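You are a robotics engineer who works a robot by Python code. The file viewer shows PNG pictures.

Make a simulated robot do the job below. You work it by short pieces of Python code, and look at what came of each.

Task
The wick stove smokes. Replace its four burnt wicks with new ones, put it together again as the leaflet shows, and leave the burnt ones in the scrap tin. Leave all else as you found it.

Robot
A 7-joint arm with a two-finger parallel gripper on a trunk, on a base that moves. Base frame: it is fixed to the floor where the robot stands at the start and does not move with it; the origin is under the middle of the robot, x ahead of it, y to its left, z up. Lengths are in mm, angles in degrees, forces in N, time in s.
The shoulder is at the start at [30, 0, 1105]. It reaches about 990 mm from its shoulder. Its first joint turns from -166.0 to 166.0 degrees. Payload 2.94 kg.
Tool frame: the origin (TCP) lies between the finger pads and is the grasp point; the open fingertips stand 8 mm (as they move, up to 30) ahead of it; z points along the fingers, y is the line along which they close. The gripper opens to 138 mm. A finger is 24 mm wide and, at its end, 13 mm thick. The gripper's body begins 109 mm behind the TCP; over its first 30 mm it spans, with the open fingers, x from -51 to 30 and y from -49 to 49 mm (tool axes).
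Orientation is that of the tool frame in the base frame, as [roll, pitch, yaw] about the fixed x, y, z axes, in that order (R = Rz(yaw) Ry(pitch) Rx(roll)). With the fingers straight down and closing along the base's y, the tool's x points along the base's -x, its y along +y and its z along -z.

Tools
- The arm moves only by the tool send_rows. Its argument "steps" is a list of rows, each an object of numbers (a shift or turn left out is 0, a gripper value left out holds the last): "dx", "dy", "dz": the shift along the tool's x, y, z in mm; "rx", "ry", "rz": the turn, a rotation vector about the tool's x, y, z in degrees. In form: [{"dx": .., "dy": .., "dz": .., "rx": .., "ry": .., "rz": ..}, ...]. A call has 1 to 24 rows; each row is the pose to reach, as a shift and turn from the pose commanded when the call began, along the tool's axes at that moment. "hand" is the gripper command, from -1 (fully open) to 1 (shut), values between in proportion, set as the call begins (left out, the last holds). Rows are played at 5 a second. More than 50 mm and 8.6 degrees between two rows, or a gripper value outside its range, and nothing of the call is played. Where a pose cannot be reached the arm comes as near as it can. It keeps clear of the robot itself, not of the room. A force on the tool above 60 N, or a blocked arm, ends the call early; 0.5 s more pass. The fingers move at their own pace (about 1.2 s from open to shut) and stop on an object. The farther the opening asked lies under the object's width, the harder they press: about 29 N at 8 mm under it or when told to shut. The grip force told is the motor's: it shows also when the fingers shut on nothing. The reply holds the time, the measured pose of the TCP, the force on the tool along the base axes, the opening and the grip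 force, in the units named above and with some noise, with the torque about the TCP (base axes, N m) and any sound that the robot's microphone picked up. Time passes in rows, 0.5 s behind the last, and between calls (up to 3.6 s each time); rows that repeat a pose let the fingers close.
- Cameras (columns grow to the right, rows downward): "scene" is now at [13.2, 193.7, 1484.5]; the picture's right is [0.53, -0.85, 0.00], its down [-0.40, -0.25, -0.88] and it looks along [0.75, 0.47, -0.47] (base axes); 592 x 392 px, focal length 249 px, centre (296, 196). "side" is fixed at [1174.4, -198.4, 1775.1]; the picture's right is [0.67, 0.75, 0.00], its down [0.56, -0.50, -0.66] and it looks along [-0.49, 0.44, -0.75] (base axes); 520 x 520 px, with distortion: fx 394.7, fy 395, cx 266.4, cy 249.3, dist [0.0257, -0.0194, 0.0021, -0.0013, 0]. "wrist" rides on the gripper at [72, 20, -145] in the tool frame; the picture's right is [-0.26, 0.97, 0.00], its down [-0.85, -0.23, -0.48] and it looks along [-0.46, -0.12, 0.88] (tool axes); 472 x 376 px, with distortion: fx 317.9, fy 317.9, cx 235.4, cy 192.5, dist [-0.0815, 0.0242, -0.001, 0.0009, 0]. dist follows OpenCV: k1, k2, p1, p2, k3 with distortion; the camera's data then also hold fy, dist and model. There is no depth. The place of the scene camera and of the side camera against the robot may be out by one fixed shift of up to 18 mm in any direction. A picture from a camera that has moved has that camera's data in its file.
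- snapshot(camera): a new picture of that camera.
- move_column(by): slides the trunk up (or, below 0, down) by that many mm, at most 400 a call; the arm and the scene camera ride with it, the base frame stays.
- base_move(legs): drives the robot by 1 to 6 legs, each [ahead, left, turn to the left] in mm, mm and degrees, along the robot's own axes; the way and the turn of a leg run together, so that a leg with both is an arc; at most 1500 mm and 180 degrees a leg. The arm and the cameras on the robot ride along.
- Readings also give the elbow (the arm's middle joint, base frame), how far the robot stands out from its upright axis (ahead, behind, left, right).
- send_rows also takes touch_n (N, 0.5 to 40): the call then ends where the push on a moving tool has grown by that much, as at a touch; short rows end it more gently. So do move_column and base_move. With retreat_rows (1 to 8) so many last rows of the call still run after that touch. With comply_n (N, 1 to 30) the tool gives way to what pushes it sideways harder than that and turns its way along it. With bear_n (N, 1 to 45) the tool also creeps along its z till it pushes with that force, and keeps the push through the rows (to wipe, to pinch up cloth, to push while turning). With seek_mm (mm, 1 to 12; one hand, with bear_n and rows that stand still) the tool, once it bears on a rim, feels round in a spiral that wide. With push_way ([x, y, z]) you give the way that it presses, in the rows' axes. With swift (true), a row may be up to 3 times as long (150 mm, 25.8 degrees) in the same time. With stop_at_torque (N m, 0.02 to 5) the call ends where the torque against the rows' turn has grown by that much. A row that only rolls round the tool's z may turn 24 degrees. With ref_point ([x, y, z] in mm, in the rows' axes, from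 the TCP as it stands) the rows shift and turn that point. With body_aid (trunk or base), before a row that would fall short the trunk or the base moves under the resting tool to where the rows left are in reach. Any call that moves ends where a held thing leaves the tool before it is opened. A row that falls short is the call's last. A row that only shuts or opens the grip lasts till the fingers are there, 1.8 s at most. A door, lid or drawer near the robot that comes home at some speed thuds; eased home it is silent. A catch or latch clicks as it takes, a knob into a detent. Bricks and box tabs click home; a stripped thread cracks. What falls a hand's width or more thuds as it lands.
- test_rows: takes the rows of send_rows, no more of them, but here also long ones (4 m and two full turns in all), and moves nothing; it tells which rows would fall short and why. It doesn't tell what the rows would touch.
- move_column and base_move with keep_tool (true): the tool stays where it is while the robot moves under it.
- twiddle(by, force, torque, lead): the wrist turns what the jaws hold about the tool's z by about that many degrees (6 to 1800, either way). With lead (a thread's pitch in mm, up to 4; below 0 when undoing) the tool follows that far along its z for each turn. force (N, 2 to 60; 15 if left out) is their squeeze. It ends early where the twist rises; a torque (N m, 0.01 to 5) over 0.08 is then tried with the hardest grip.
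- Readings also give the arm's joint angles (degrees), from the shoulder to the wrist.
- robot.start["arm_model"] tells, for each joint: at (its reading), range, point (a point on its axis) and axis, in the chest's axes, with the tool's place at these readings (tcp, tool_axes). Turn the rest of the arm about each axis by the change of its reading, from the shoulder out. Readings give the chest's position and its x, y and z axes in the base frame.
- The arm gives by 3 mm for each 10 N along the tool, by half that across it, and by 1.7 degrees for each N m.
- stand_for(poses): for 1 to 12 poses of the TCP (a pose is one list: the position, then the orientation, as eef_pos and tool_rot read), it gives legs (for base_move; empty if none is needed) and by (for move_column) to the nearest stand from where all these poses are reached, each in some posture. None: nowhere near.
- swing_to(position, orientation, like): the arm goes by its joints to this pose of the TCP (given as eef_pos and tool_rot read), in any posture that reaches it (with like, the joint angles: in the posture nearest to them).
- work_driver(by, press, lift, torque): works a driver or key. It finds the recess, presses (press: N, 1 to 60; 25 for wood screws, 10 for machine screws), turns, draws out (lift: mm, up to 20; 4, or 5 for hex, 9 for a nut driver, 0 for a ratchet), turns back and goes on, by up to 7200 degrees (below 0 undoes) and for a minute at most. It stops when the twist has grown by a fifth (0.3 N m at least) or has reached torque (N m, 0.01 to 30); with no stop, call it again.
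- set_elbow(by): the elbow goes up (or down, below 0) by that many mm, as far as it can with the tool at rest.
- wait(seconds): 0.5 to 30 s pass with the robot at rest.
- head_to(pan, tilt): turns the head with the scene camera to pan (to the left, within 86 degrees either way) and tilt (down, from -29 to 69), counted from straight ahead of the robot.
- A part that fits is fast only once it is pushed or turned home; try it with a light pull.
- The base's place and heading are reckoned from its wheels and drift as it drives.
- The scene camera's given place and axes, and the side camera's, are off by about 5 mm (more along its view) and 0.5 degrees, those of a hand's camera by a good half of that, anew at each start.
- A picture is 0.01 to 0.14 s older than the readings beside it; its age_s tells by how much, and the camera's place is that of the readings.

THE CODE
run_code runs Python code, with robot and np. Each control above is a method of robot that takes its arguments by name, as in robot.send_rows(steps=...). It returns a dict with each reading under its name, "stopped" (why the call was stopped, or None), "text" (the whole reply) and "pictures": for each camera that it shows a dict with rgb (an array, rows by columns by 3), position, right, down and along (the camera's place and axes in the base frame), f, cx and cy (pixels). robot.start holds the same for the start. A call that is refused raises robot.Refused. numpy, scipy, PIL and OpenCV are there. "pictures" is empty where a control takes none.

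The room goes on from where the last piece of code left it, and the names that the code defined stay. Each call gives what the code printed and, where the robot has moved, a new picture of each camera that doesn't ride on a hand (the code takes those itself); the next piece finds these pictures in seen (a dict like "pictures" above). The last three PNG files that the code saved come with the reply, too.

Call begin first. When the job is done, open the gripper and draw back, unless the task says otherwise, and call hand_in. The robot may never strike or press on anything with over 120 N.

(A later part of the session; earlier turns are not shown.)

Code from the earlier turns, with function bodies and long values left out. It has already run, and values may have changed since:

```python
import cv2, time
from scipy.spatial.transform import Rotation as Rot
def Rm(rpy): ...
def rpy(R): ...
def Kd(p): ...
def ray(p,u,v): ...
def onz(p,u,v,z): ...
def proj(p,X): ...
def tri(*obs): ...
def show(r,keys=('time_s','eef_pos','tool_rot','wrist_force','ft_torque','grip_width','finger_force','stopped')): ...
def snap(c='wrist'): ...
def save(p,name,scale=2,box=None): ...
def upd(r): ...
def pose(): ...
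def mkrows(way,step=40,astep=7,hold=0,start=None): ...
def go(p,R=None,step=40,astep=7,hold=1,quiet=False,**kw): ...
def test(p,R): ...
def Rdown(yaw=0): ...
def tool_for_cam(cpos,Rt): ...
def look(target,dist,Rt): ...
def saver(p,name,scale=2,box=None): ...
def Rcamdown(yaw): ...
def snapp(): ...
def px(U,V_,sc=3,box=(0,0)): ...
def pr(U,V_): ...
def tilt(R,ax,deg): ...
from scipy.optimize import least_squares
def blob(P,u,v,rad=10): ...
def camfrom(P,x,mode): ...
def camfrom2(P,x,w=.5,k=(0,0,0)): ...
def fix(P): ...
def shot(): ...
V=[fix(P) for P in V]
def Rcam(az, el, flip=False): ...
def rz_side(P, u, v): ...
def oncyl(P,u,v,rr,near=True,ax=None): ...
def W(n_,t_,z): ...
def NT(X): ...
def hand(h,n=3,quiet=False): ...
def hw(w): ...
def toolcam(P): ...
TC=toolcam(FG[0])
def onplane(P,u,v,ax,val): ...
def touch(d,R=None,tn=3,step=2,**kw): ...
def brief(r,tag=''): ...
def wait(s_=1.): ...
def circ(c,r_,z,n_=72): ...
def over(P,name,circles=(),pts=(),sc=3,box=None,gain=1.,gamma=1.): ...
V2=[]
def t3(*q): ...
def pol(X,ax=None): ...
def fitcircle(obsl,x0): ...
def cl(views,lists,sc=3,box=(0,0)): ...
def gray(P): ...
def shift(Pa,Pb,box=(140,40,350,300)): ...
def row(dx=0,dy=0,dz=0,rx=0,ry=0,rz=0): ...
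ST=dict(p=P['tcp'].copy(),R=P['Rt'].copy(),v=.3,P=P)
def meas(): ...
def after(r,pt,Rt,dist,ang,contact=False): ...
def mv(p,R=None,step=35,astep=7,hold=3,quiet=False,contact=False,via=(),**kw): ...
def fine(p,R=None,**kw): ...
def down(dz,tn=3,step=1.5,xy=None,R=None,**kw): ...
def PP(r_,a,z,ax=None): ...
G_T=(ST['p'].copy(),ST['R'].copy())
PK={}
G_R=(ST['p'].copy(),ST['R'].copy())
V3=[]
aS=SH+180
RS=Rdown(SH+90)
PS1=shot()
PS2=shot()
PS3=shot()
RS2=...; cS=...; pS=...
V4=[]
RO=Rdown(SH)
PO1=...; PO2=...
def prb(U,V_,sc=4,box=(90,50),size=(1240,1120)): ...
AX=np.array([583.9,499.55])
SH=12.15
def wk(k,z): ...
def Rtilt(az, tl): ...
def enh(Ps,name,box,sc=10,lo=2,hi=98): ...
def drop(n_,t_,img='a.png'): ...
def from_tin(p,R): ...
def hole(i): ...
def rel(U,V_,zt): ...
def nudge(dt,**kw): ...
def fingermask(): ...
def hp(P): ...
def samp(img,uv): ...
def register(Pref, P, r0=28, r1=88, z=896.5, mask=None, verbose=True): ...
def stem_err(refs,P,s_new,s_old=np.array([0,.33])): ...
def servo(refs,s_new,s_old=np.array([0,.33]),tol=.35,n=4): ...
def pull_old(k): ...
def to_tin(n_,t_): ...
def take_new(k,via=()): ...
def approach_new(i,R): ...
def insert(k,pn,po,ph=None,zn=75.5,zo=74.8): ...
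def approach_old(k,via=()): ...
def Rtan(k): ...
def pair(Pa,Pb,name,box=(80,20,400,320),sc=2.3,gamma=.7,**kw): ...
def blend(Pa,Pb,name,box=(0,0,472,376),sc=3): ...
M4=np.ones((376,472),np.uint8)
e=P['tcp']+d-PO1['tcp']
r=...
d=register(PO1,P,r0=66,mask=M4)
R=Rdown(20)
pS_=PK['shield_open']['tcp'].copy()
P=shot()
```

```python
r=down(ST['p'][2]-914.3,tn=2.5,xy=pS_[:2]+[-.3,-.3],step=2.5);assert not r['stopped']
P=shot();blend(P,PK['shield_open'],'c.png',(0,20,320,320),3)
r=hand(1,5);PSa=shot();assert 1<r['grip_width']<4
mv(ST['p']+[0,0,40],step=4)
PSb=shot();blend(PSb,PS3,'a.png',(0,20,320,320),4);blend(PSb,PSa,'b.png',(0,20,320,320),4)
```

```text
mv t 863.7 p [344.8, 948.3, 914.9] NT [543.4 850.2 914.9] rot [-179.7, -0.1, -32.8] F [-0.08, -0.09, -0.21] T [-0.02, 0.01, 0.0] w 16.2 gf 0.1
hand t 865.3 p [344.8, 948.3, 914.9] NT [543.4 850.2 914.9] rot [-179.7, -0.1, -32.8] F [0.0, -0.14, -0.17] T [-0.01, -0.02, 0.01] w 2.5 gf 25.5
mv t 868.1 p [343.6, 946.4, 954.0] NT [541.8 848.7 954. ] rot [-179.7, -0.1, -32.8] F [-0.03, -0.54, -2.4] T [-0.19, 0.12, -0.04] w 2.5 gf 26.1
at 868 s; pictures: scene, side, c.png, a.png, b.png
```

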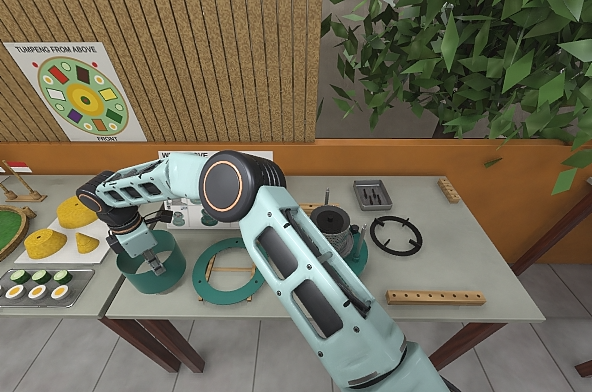

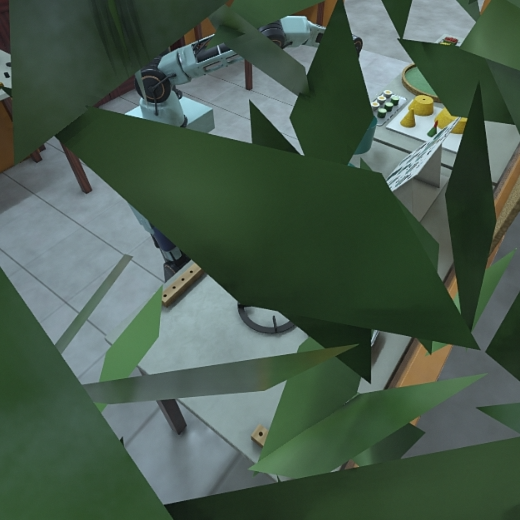

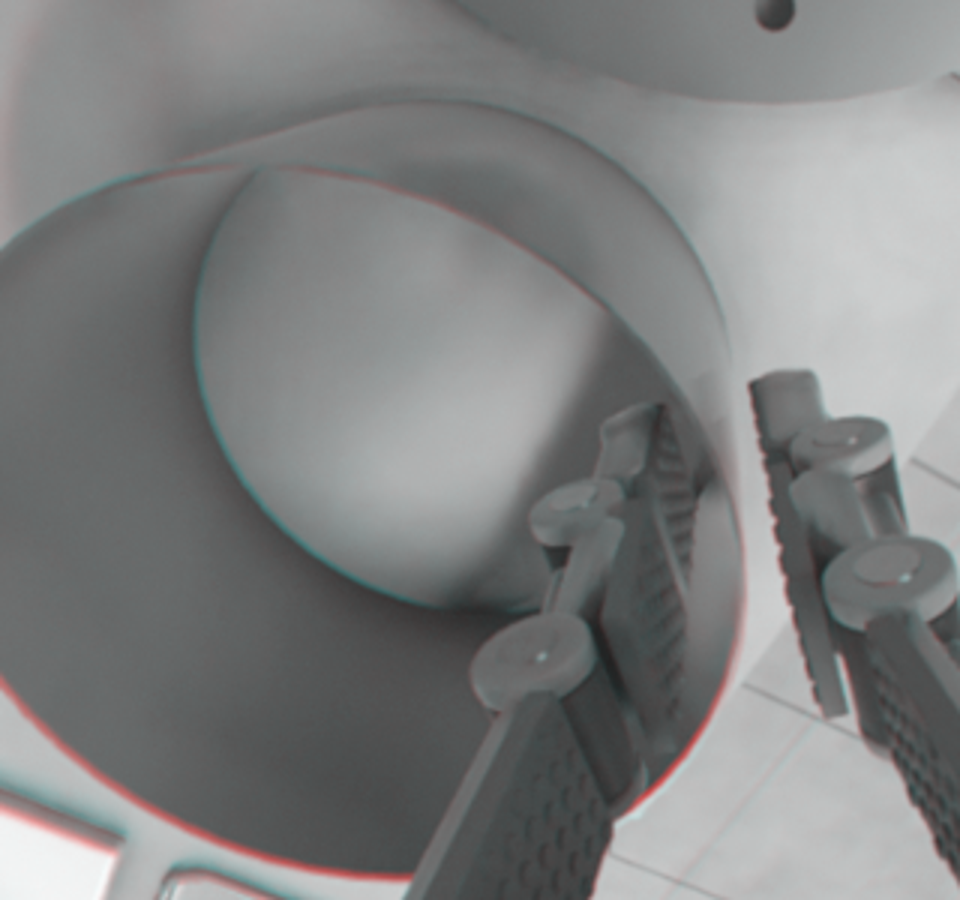

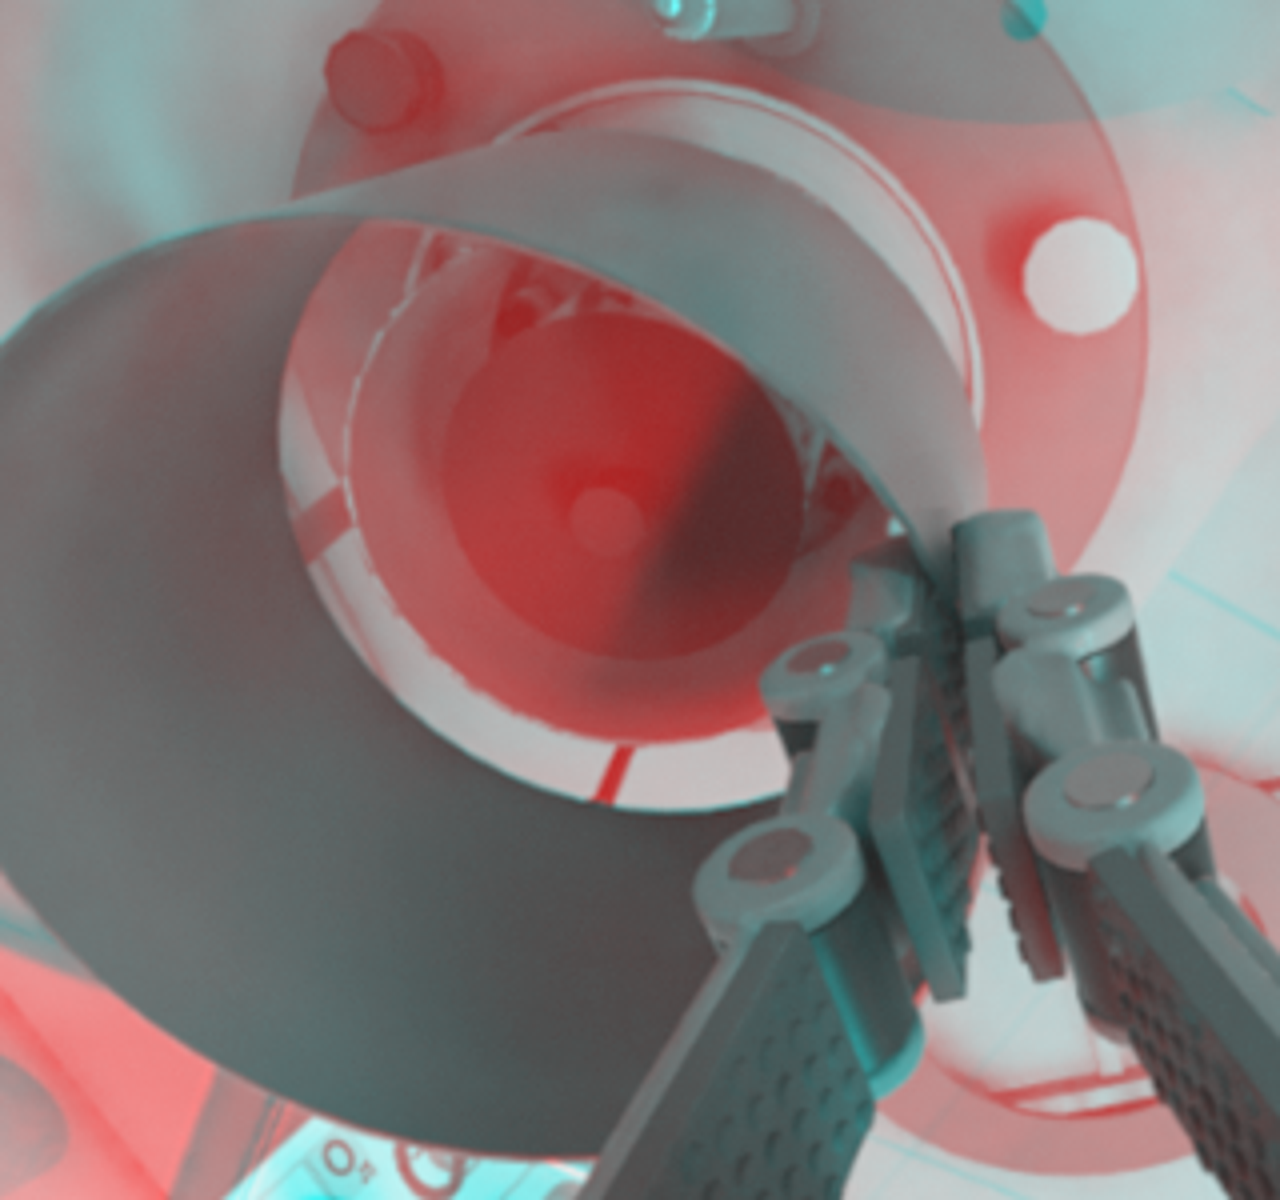

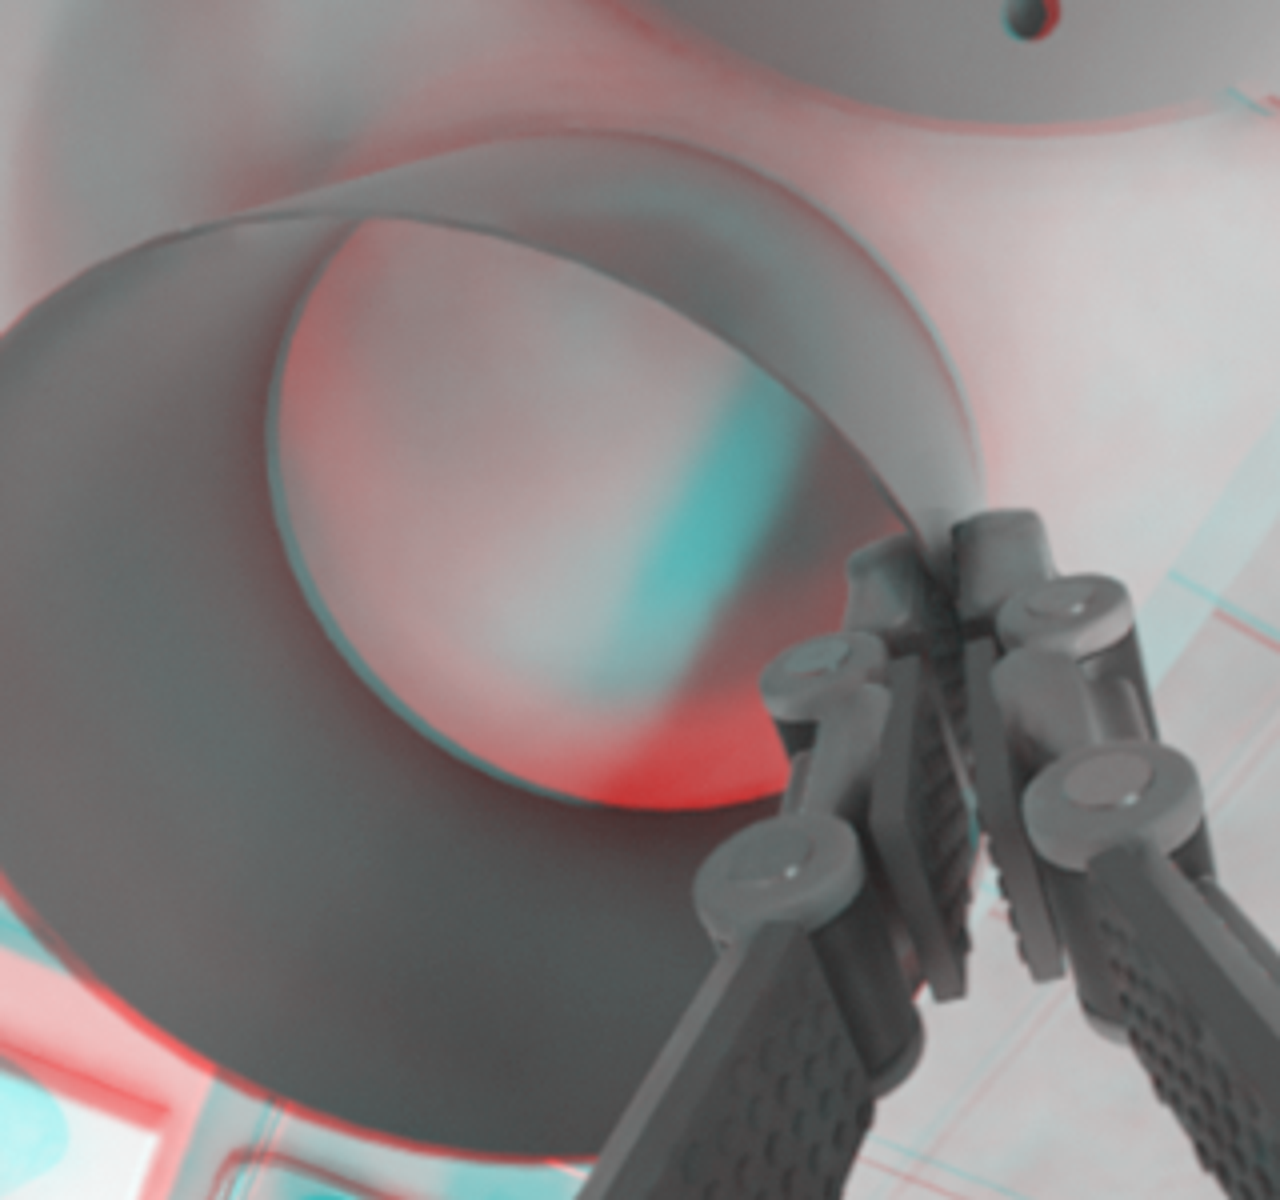

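```python
b=(0,20)
top=[(0,345),(150,248),(340,213),(550,258),(750,362),(870,480),(0,870),(215,1068),(400,1133),(590,1158)]
bi=[(362,222),(280,430),(308,567),(400,705),(600,803),(780,793)];bo=[(600,130),(800,187),(930,328),(985,470)]
def cylres(x,groups):
    c=x[:3];Rr=Rot.from_rotvec(np.radians([x[3],x[4],0])).as_matrix();out=[]
    for pts,rr,h in groups:
        for q in pts:
            o,d=ray(TC,*q);o=Rr.T@(o-c);d=Rr.T@d;X=o+d*(h-o[2])/d[2];out.append(np.linalg.norm(X[:2])-rr)
    return np.array(out)
gr=[([px(*q,4,b) for q in top],79,-109),([px(*q,4,b) for q in bi],77.5,0),([px(*q,4,b) for q in bo],79.5,0)]
so=least_squares(lambda x:np.r_[cylres(x,gr),(x[2]-115)*.5],[0,-78,115,0,0]);print(so.x,so.fun.round(1));XS=so.x
# fixed-height, level reference from the first grip
print('tool y in base',RS[:,1])
mv(pS_*[1,1,0]+[0,0,1060],RS2,step=20,quiet=True)
mv(PP(78.5,aS,1178),RS,via=[(W(560,700,1178),Rdown(SH+120))],step=22)
```

```text
[ -1.46 -76.03 116.23  -1.18   0.1 ] [-0.1 -0.2  0.1 -0.6 -0.   0.  -0.1  0.8 -1.8 -0.1  0.9 -0.3 -0.5  1.
  0.2  0.7 -0.2  0.9 -0.5  0.4  0.6]
tool y in base [-0.98 -0.21  0.  ]
mv t 876.4 p [506.5, 482.1, 1176.4] NT [ 599.5  360.  1176.4] rot [-180.0, -0.1, -77.5] F [0.12, -0.25, -2.4] T [-0.02, 0.2, 0.0] w 2.5 gf 26.3
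at 876 s; pictures: scene, side
```

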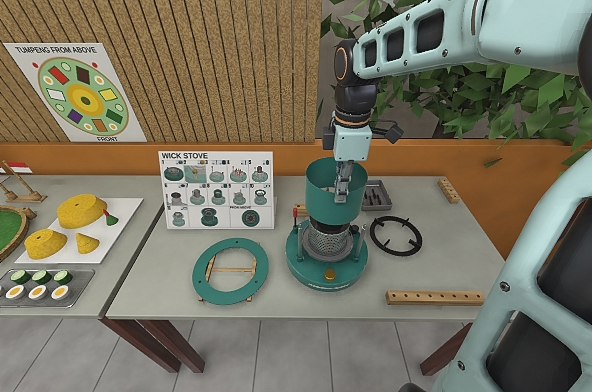

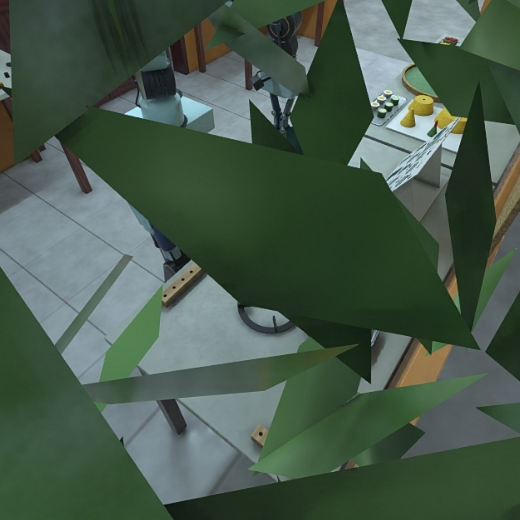

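```python
RS3=RS@Rot.from_rotvec(np.radians([XS[3],XS[4],0])).as_matrix().T
def ptS(zb): return np.r_[AX,zb]-RS3@XS[:3]
print(ptS(894),pol(ptS(894)))
fine(ptS(1040),RS3,step=8)
r=mv(ptS(925),RS3,step=6,touch_n=3);assert not r['stopped']
r=mv(ptS(912),RS3,step=2,touch_n=2.5)
M5=np.zeros((376,472),np.uint8);M5[:150]=1
hull=np.array([(0,345),(150,248),(290,200),(480,148),(600,128),(800,185),(930,326),(985,470),(1100,500),(1300,1300),(0,1300)],float)/4+[0,20]
cv2.fillPoly(M5,[hull.round().astype(np.int32)],0)
P=shot();over(P,'a.png',[(AX,85,899),(AX,79.5,912),(AX,61,994)],gamma=.7,sc=4,box=(0,20,320,300))
for Pr in [PS1,PS2]:
    d=register(Pr,P,r0=80,r1=92,mask=M5);print(P['tcp']+d+P['Rt']@XS[:3],P['tcp']+P['Rt']@XS[:3])
```

```text
[ 507.62  481.37 1008.64] [  78.42 -166.59 1008.64]
fine t 878.6 p [508.5, 480.2, 1155.0] NT [ 601.   357.7 1155. ] rot [-178.7, 0.2, -77.8] F [-0.04, -0.2, -2.4] T [-0.07, 0.19, 0.01] w 2.5 gf 26.1
     est [ 507.96  481.09 1154.78] blend [ 508.59  480.59 1155.04]
mv t 884.0 p [507.0, 481.9, 1039.4] NT [ 599.9  359.7 1039.4] rot [-178.7, 0.2, -77.8] F [0.14, 0.26, -2.39] T [-0.04, 0.18, 0.01] w 2.5 gf 25.8
mv t 886.2 p [507.3, 481.3, 1027.0] NT [ 600.1  359.  1027. ] rot [-178.7, 0.2, -77.8] F [0.31, 0.34, -2.44] T [-0.08, 0.19, 0.0] w 2.5 gf 26.0
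reg [-0.34  0.04 -0.36] corr 0.93 1582
[583.77 499.57 912.45] [584.11 499.52 912.81]
reg [-0.56  0.58  0.59] corr 0.95 1979
[583.56 500.1  913.4 ] [584.11 499.52 912.81]
at 886 s; pictures: scene, side, a.png
```

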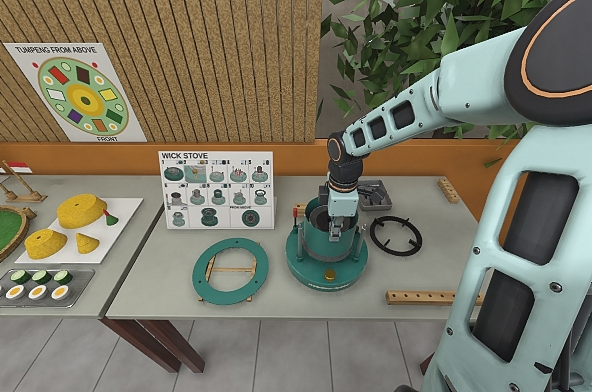

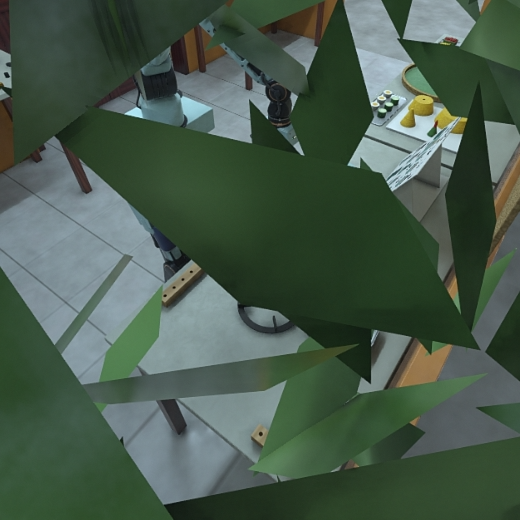

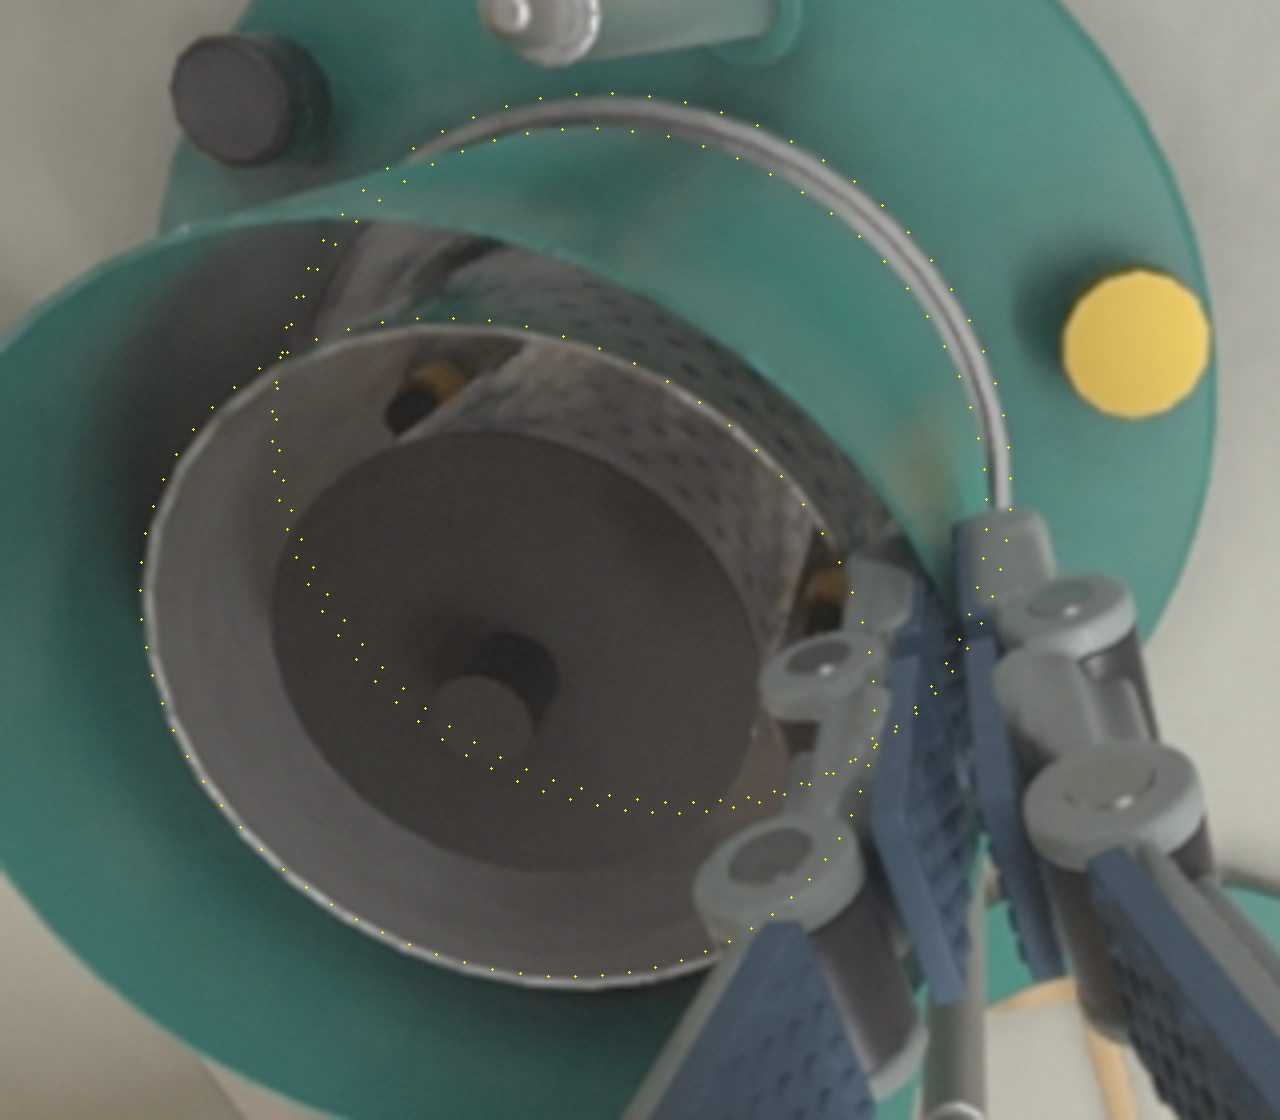

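```python
r=down(ST['p'][2]-1005,tn=3,step=1,contact=True)
wait(.8)
P=shot();blend(P,PS1,'a.png',(0,20,320,320),4)
d=register(PS1,P,r0=80,r1=92,mask=M5);print(P['tcp']+d+P['Rt']@XS[:3],P['tcp']+P['Rt']@XS[:3],P['tcp']+d-PS1['tcp'])
over(P,'b.png',gamma=.7,sc=4,box=(0,20,320,300))
```

```text
mv t 890.8 p [507.5, 481.7, 1008.0] NT [ 600.4  359.4 1008. ] rot [-179.0, 0.1, -77.8] F [-0.6, 0.1, -1.8] T [-0.05, 0.12, -0.04] w 2.5 gf 25.9
   > stopped in row 20: the force on the tool changed by as much as was asked; the commanded pose now lies on the row's line, as far along as the tool got
wait t 891.6 p [507.7, 481.7, 1008.1] NT [ 600.6  359.3 1008.1] rot [-179.0, 0.1, -77.8] F [-0.12, -0.24, -1.61] T [-0.09, 0.09, -0.01] w 2.5 gf 26.2
reg [-0.57 -0.27  2.34] corr 0.94 1558
[583.68 499.25 895.94] [584.25 499.52 893.6 ] [ 1.33 -1.85  2.42]
at 892 s; pictures: scene, side, a.png, b.png
```

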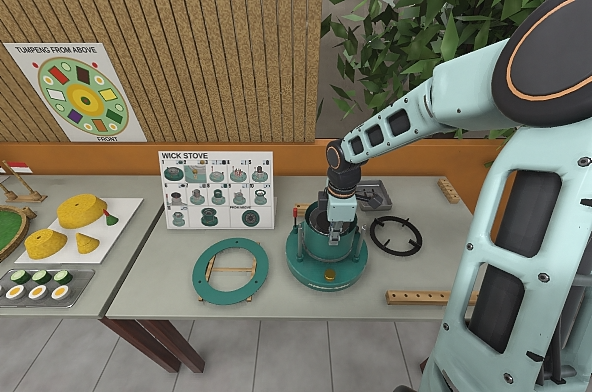

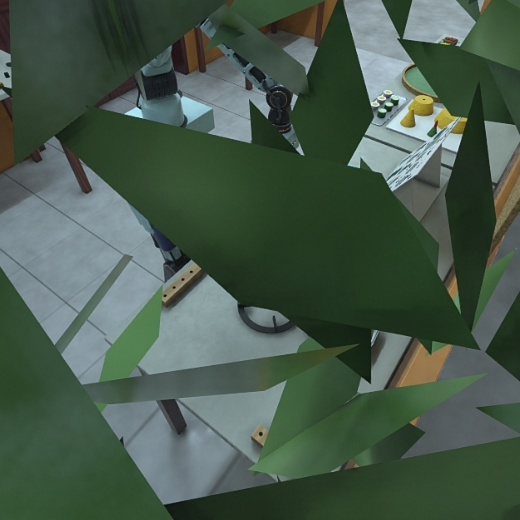

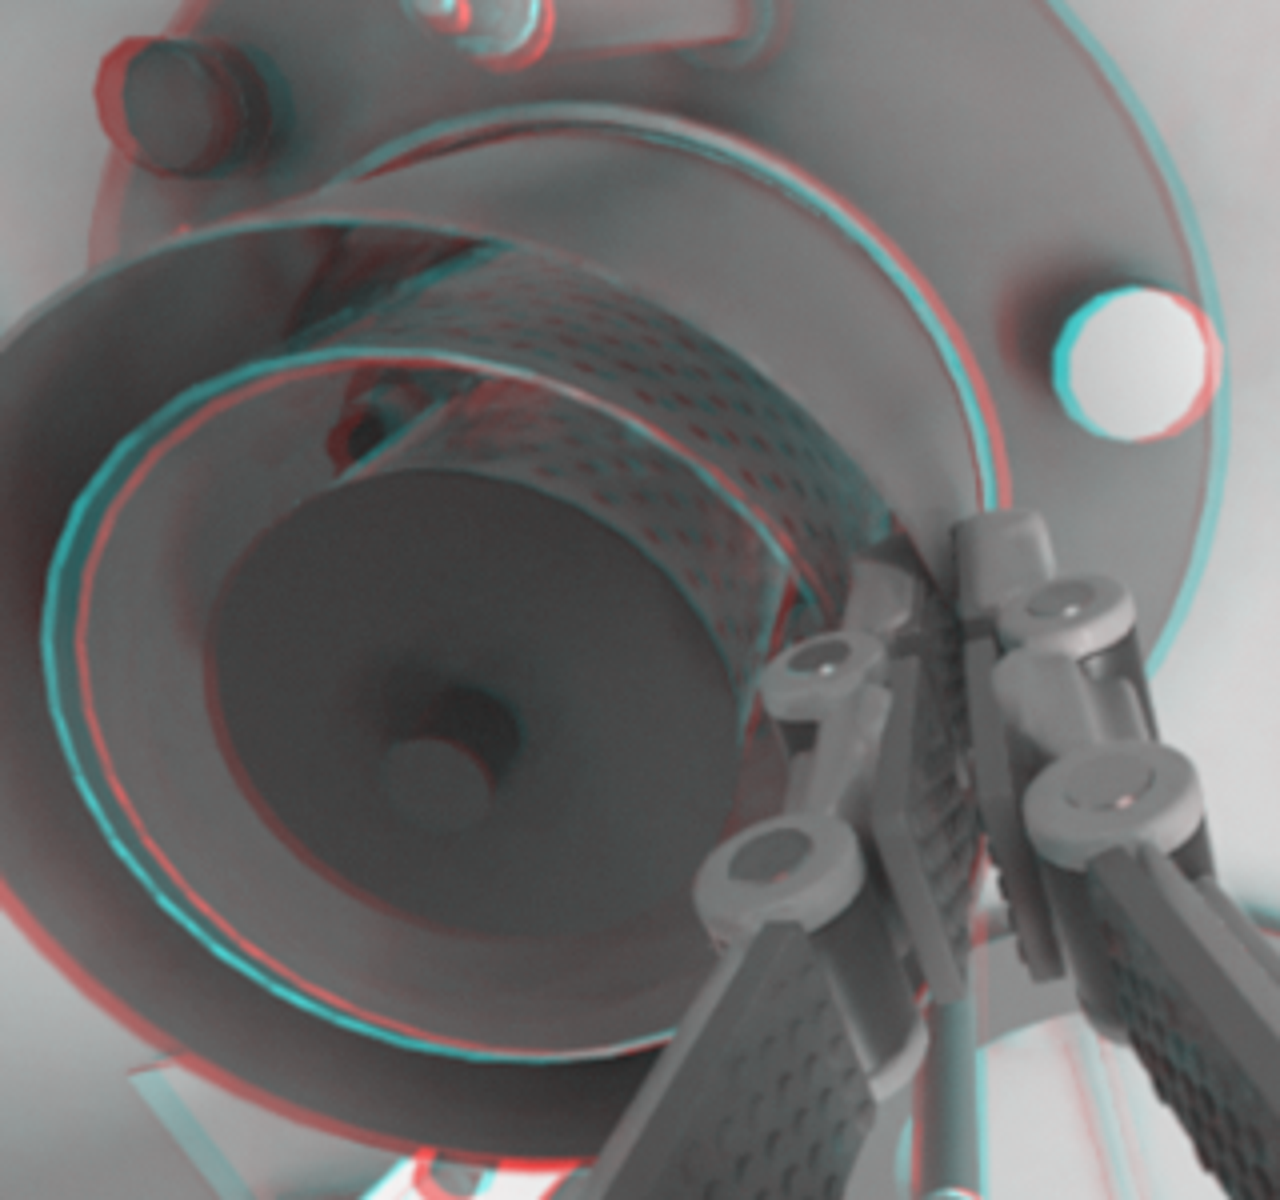

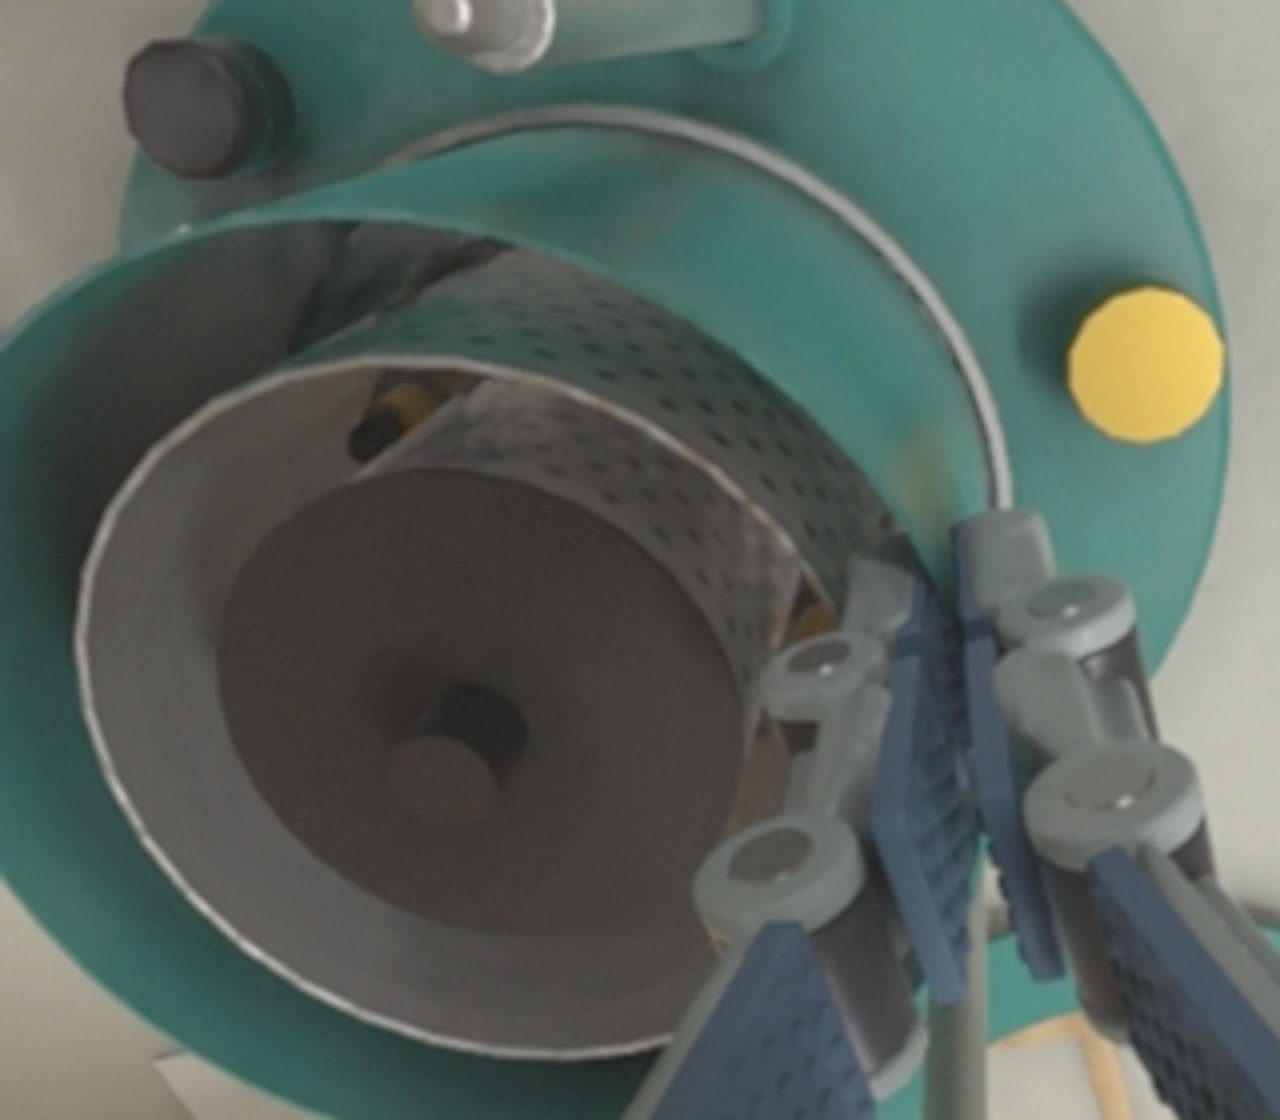

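```python
print(ST)
r=robot.wait(seconds=1.0); print(r['text'])
P=shot()
from PIL import Image
Image.fromarray(P['rgb']).resize((944,752),Image.LANCZOS).save('w.png')
```

```text
{'p': array([ 508.11,  481.52, 1008.39]), 'R': array([[ 0.21, -0.98,  0.02],
       [-0.98, -0.21,  0.01],
       [-0.  , -0.02, -1.  ]]), 'v': 0.6, 'P': {'position': array([ 502.8 ,  404.34, 1154.69]), 'right': array([-1.  ,  0.05, -0.02]), 'down': array([0.03, 0.88, 0.48]), 'along': array([ 0.04,  0.48, -0.88]), 'f': 317.9, 'cx': 235.4, 'cy': 192.5, 'fy': 317.9, 'dist': array([-0.08,  0.02, -0.  ,  0.  ,  0.  ]), 'model': 'radial', 'age_s': 0.093, 'rgb': array([[[ 42,  41,  30],
        [ 59,  57,  47],
        [100,  98,  86],
        ...,
        [159, 155, 149],
        [158, 155, 149],
        [157, 154, 147]],

       [[102, 100,  89],
        [100,  98,  87],
        [107, 105,  93],
        ...,
        [159, 155, 148],
        [159, 155, 149],
        [158, 156, 148]],

       [[109, 106,  95],
        [109, 105,  94],
        [108, 105,  93],
        ...,
        [160, 156, 149],
        [158, 154, 147],
        [158, 155, 147]],

       ...,

       [[161, 102,  45],
        [161, 103,  46],
        [161, 103,  45],
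        ...,
        [ 91, 104, 101],
        [ 91, 104, 101],
        [ 90, 103,  99]],

       [[162, 104,  46],
        [163, 104,  47],
        [160, 101,  43],
        ...,
        [ 91, 104, 101],
        [ 90, 103, 100],
        [ 91, 104, 100]],

       [[162, 104,  46],
        [161, 103,  45],
        [160, 101,  43],
        ...,
        [ 91, 104, 101],
        [ 90, 103, 100],
        [ 90, 104, 101]]], shape=(376, 472, 3), dtype=uint8), 'pose': (array([ 507.5,  481.7, 1008. ]), array([[ 0.21, -0.98,  0.02],
       [-0.98, -0.21,  0.01],
       [-0.  , -0.02, -1.  ]])), 'tcp': array([ 508.11,  481.52, 1008.39]), 'Rt': array([[ 0.21, -0.98,  0.02],
       [-0.98, -0.21,  0.01],
       [-0.  , -0.02, -1.  ]])}}
time_s: 892.6
eef_pos: [507.7, 481.7, 1008.1]
tool_rot: [-179.0, 0.1, -77.8]
wrist_force: [-0.4, -1.0, -3.1]
mean force: [0.01, 0.12, -1.85]
ft_torque: [-0.08, 0.1, 0.01]
grip_width: 2.5
finger_force: 26.1
joint angles: [26.5, 28.7, 37.6, 114.4, -25.2, 43.8, -63.7]
elbow: [282.5, 326.2, 1505.3]
trunk travel left (down, up): [-425.0, 29.0]
robot x, y, heading: [56.0, 344.7, 12.7]
stands out: [516.0, 283.0, 283.0, 283.0]
chest position: [57.2, 347.3, 1203.9]
chest axes: [[0.9765, 0.2157, -0.0001], [-0.2157, 0.9765, 0.0], [0.0001, 0.0001, 1.0]]
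head pan, tilt: [0.0, 42.1]
at 893 s; pictures: scene, side, w.png
```

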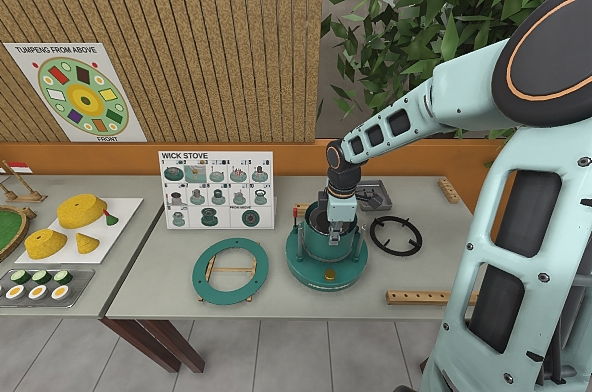

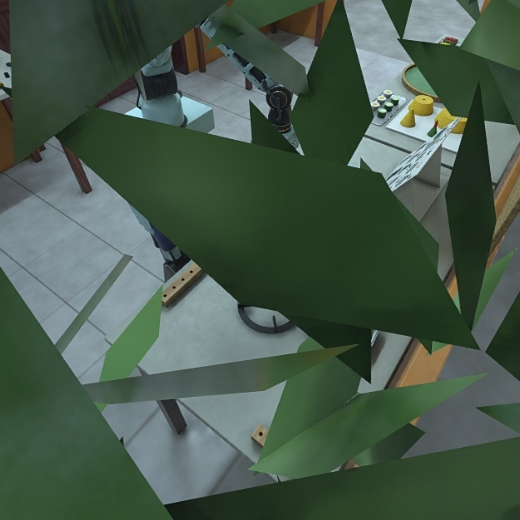

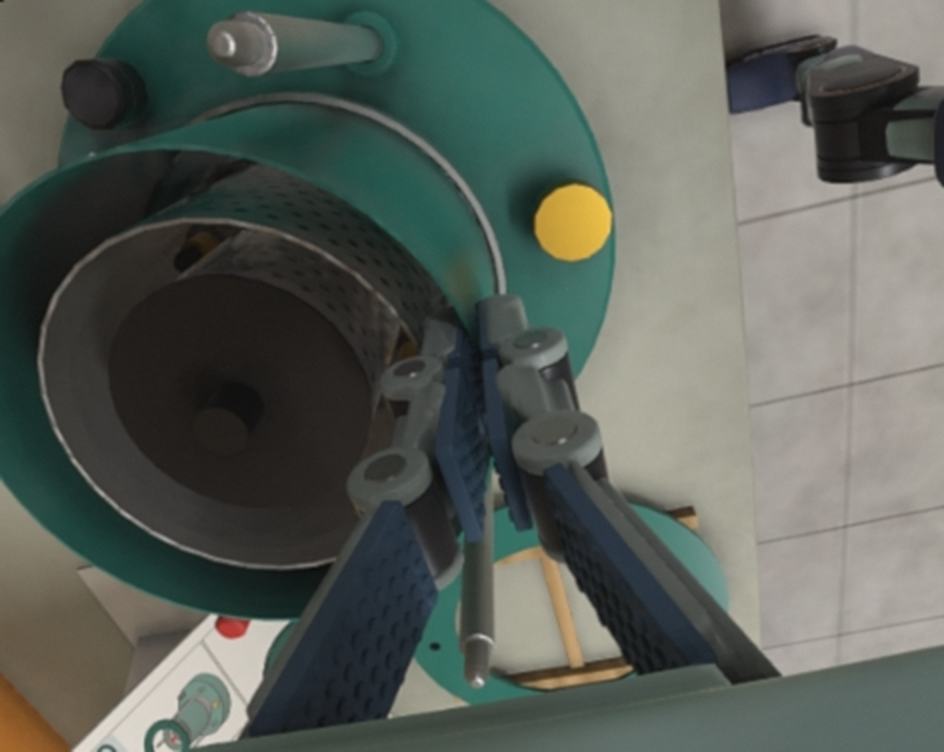

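```python
r=mv(ST['p']+[0,0,-1.0],step=.5,contact=True,touch_n=4)
r=wait(1.0)
print(r['text'][:300])
```

```text
mv t 893.7 p [507.7, 481.8, 1007.8] NT [ 600.6  359.4 1007.8] rot [-178.9, 0.1, -77.8] F [-0.37, 0.26, -0.64] T [-0.11, 0.06, 0.03] w 2.5 gf 25.8
wait t 894.7 p [507.6, 481.8, 1007.8] NT [ 600.5  359.5 1007.8] rot [-178.9, 0.1, -77.8] F [0.06, 0.47, -0.09] T [-0.09, 0.09, 0.05] w 2.5 gf 25.8
time_s: 894.7
eef_pos: [507.6, 481.8, 1007.8]
tool_rot: [-178.9, 0.1, -77.8]
wrist_force: [0.2, -0.3, 1.0]
mean force: [0.06, 0.47, -0.09]
ft_torque: [-0.09, 0.09, 0.05]
grip_width: 2.5
finger_force: 25.8
joint angles: [26.4, 28.8, 37.5, 114.5, -25.3, 43.8, -63.6]
elbow: [282.5, 326.2, 1505.3]
trunk
at 895 s; pictures: scene, side
```

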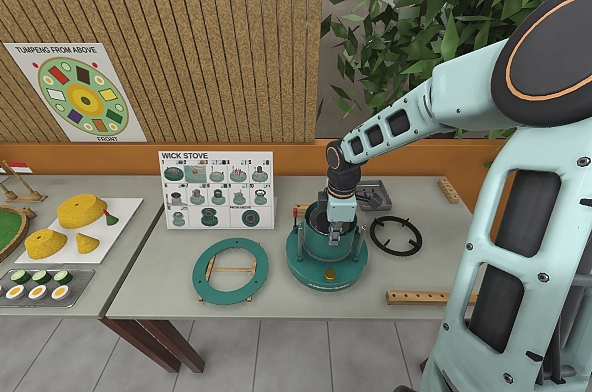

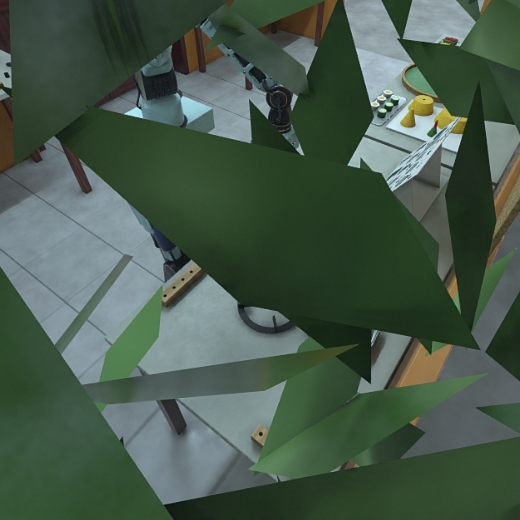

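```python
Pa=shot()
r=hand(hw(6),n=4)
r=wait(0.6)
Pb=shot()
r=mv(ST['p']+[0,0,32],step=4,contact=True,touch_n=4)
Pc=shot()
im=Image.new('RGB',(472*3,376))
for i,P in enumerate([Pa,Pb,Pc]): im.paste(Image.fromarray(P['rgb']),(472*i,0))
im.save('w.png')
```

```text
hand t 895.7 p [507.6, 482.5, 1007.1] NT [ 600.6  360.2 1007.1] rot [-179.0, 0.0, -77.8] F [-0.56, -0.02, 2.23] T [0.01, -0.02, 0.01] w 5.7 gf 0.0
wait t 896.3 p [507.6, 482.5, 1007.1] NT [ 600.6  360.2 1007.1] rot [-179.1, -0.1, -77.8] F [-0.33, -0.25, 0.57] T [-0.03, -0.01, 0.01] w 5.7 gf 0.0
mv t 898.7 p [506.5, 483.3, 1039.0] NT [ 599.7  361.2 1039. ] rot [-179.1, 0.0, -77.8] F [0.15, 0.59, -0.12] T [0.0, 0.02, -0.01] w 6.1 gf 0.1
at 899 s; pictures: scene, side, w.png
```

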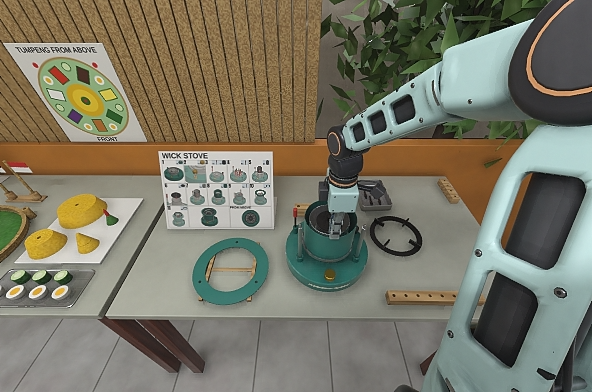

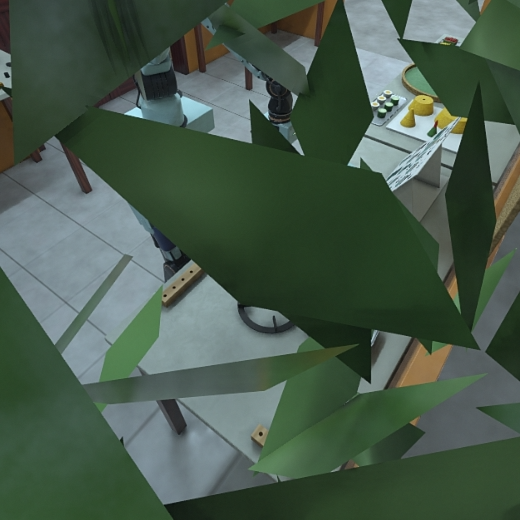

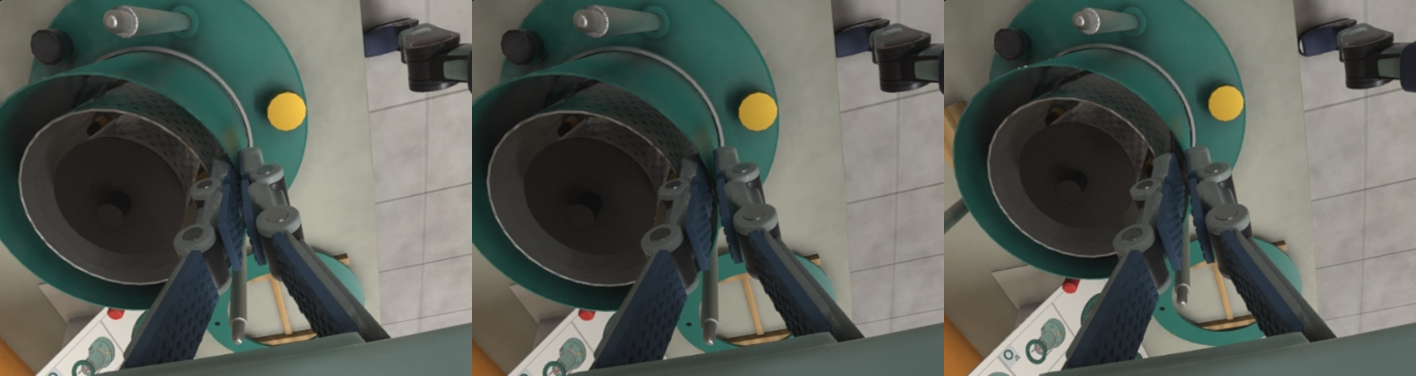

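```python
for nm,L in (('V3',V3),('V2',V2),('V',V)):
    for i,P in enumerate(L):
        print(nm,i,P.get('tcp'),P['pose'][0], Rot.from_matrix(P['pose'][1]).as_euler('xyz',degrees=True))
print(PK.keys())
for k in ('ring','trivet'): print(k,PK[k])
print(G_R,G_T)
```

```text
V3 0 [ 584.31  444.51 1091.73] [ 583.9  444.9 1091.4] [180.    0.1 -77.7]
V3 1 [ 529.15  487.86 1092.73] [ 527.9  488.1 1092.2] [-179.8    0.1 -152.3]
V2 0 [ 554.81  544.01 1114.16] [ 553.8  544.1 1114.4] [-179.9    0.3  134.9]
V2 1 [ 533.46  486.9  1111.63] [ 532.4  486.9 1111.4] [ 179.9    0.2 -152.2]
V2 2 [ 575.81  446.9  1111.6 ] [ 575.3  447.6 1110.3] [179.9   0.4 -85.1]
V 0 [ 554.5   507.32 1169.68] [ 554.5  507.9 1169.6] [ 173.6  -22.  -150.9]
V 1 [ 494.38  475.   1149.39] [ 494.9  476.4 1149.8] [ 179.9   -0.2 -152.5]
V 2 [ 545.29  420.27 1146.68] [ 544.3  421.2 1147.1] [-180.     0.2  -90.1]
V 3 [ 528.27  553.19 1146.68] [ 529.   553.9 1147.1] [-179.8    0.1  135.2]
V 4 [523.75 271.49 989.07] [523.2 271.9 989.2] [-160.6   51.3  -80.6]
V 5 [ 505.95  348.36 1053.07] [ 506.4  348.7 1052.8] [-164.6   44.6  -96.5]
dict_keys(['trivet', 'ring', 'ring_open', 'shield', 'shield_open', 'outer', 'outer_open', 'lid', 'lid_open', 'inner', 'inner_open'])
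ring (array([357.71, 780.89, 835.75]), array([[ 0.21, -0.98,  0.  ],
       [-0.98, -0.21,  0.  ],
       [-0.  , -0.  , -1.  ]]), {'position': array([355.37, 703.16, 982.72]), 'right': array([-1.  ,  0.04, -0.01]), 'down': array([0.03, 0.88, 0.48]), 'along': array([ 0.03,  0.48, -0.88]), 'f': 317.9, 'cx': 235.4, 'cy': 192.5, 'fy': 317.9, 'dist': array([-0.08,  0.02, -0.  ,  0.  ,  0.  ]), 'model': 'radial', 'age_s': 0.112, 'rgb': array([[[  9,  49,  41],
        [ 23,  67,  58],
        [ 55, 106,  95],
        ...,
        [186, 180, 174],
        [187, 181, 175],
        [186, 180, 174]],

       [[ 57, 106,  95],
        [ 55, 106,  95],
        [ 58, 112, 101],
        ...,
        [185, 179, 173],
        [185, 179, 173],
        [186, 181, 174]],

       [[ 59, 115, 103],
        [ 58, 114, 102],
        [ 58, 114, 103],
        ...,
        [186, 179, 172],
        [184, 178, 172],
        [185, 180, 173]],

       ...,

       [[230, 223, 213],
        [234, 228, 218],
        [234, 228, 218],
        ...,
        [ 89, 105,  99],
        [ 90, 106, 100],
        [ 90, 105, 100]],

       [[208, 202, 191],
        [224, 218, 208],
        [234, 228, 218],
        ...,
        [ 89, 105, 100],
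        [ 89, 105,  99],
        [ 90, 105, 101]],

       [[181, 176, 165],
        [206, 201, 191],
        [228, 222, 212],
        ...,
        [ 90, 106, 101],
        [ 90, 106, 100],
        [ 89, 105, 100]]], shape=(376, 472, 3), dtype=uint8), 'pose': (array([358. , 780.2, 836.3]), array([[ 0.22, -0.98,  0.  ],
       [-0.98, -0.22,  0.  ],
       [-0.  , -0.  , -1.  ]])), 'tcp': array([358.21, 780.13, 836.25]), 'Rt': array([[ 0.21, -0.98,  0.  ],
       [-0.98, -0.21,  0.  ],
       [-0.  , -0.  , -1.  ]])})
trivet (array([688.06, 185.59, 839.46]), array([[-0.54, -0.84, -0.  ],
       [-0.84,  0.54,  0.  ],
       [-0.  ,  0.  , -1.  ]]), {'position': array([632.21, 133.37, 986.23]), 'right': array([-0.67,  0.74, -0.01]), 'down': array([0.65, 0.59, 0.47]), 'along': array([ 0.35,  0.31, -0.88]), 'f': 317.9, 'cx': 235.4, 'cy': 192.5, 'fy': 317.9, 'dist': array([-0.08,  0.02, -0.  ,  0.  ,  0.  ]), 'model': 'radial', 'age_s': 0.1, 'rgb': array([[[ 57,  57,  46],
        [ 82,  81,  69],
        [134, 133, 120],
        ...,
        [171, 170, 157],
        [172, 170, 157],
        [172, 169, 155]],

       [[133, 133, 121],
        [134, 134, 121],
        [141, 141, 127],
        ...,
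        [172, 170, 157],
        [171, 170, 157],
        [173, 170, 157]],

       [[143, 143, 130],
        [143, 143, 129],
        [143, 142, 128],
        ...,
        [171, 170, 157],
        [171, 170, 157],
        [171, 169, 156]],

       ...,

       [[164, 158, 142],
        [166, 159, 142],
        [166, 160, 142],
        ...,
        [ 95, 108, 102],
        [ 93, 106, 100],
        [ 92, 106,  99]],

       [[166, 160, 143],
        [165, 159, 142],
        [164, 158, 140],
        ...,
        [ 93, 105, 100],
        [ 94, 107, 102],
        [ 93, 107, 101]],

       [[165, 159, 142],
        [165, 159, 141],
        [165, 160, 141],
        ...,
        [ 92, 105,  99],
        [ 93, 106, 101],
        [ 92, 106, 101]]], shape=(376, 472, 3), dtype=uint8), 'pose': (array([687.5, 185.3, 839.6]), array([[-0.54, -0.84, -0.  ],
       [-0.84,  0.54,  0.  ],
       [ 0.  ,  0.  , -1.  ]])), 'tcp': array([688.15, 185.58, 839.5 ]), 'Rt': array([[-0.54, -0.84, -0.  ],
       [-0.84,  0.54,  0.  ],
       [-0.  ,  0.  , -1.  ]])})
(array([ 482.4 ,  477.67, 1038.7 ]), array([[ 0.21, -0.98, -0.  ],
       [-0.98, -0.21, -0.  ],
       [ 0.  ,  0.  , -1.  ]])) (array([ 543.02,  436.7 , 1052.84]), array([[-0.54, -0.84,  0.  ],
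       [-0.84,  0.54, -0.  ],
       [ 0.  , -0.  , -1.  ]]))
at 899 s; pictures: none, as the robot has not moved
```

```python
r=mv(ST['p']+[0,0,45],step=15,quiet=True)
r=hand(hw(100),n=5)
N3=[]
for Pr in V3[:2]:
    r=fine(Pr['tcp'],Pr['Rt'])
    N3.append(shot())
def sbs(Ps,name,sc=1.5,gamma=.8):
    ims=[over(P,None,sc=sc,gamma=gamma) for P in Ps]
    im=Image.new('RGB',(sum(i.width for i in ims),ims[0].height));x=0
    for i in ims: im.paste(i,(x,0));x+=i.width
    im.save(name)
sbs([V3[0],N3[0]],'a.png');sbs([V3[1],N3[1]],'b.png')
blend(V3[0],N3[0],'c.png',sc=2.5)
```

```text
hand t 902.0 p [507.9, 482.8, 1085.3] NT [ 601.   360.4 1085.3] rot [-179.1, 0.0, -77.8] F [-0.18, 0.06, 0.08] T [0.01, -0.01, -0.01] w 100.5 gf 0.1
fine t 903.3 p [583.7, 445.0, 1091.3] NT [ 666.7  307.  1091.3] rot [179.9, 0.0, -77.7] F [0.26, -0.06, -0.32] T [-0.03, 0.01, 0.01] w 100.5 gf 0.1
     est [ 584.24  444.56 1091.3 ] blend [ 584.17  444.62 1090.83]
fine t 907.1 p [527.1, 488.0, 1093.0] NT [ 620.9  361.3 1093. ] rot [-180.0, -0.2, -152.4] F [0.06, -0.01, 0.31] T [0.04, 0.01, -0.01] w 100.5 gf 0.1
     est [ 528.68  487.47 1092.89] blend [ 528.03  486.94 1093.1 ]
at 907 s; pictures: scene, side, a.png, b.png, c.png
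```

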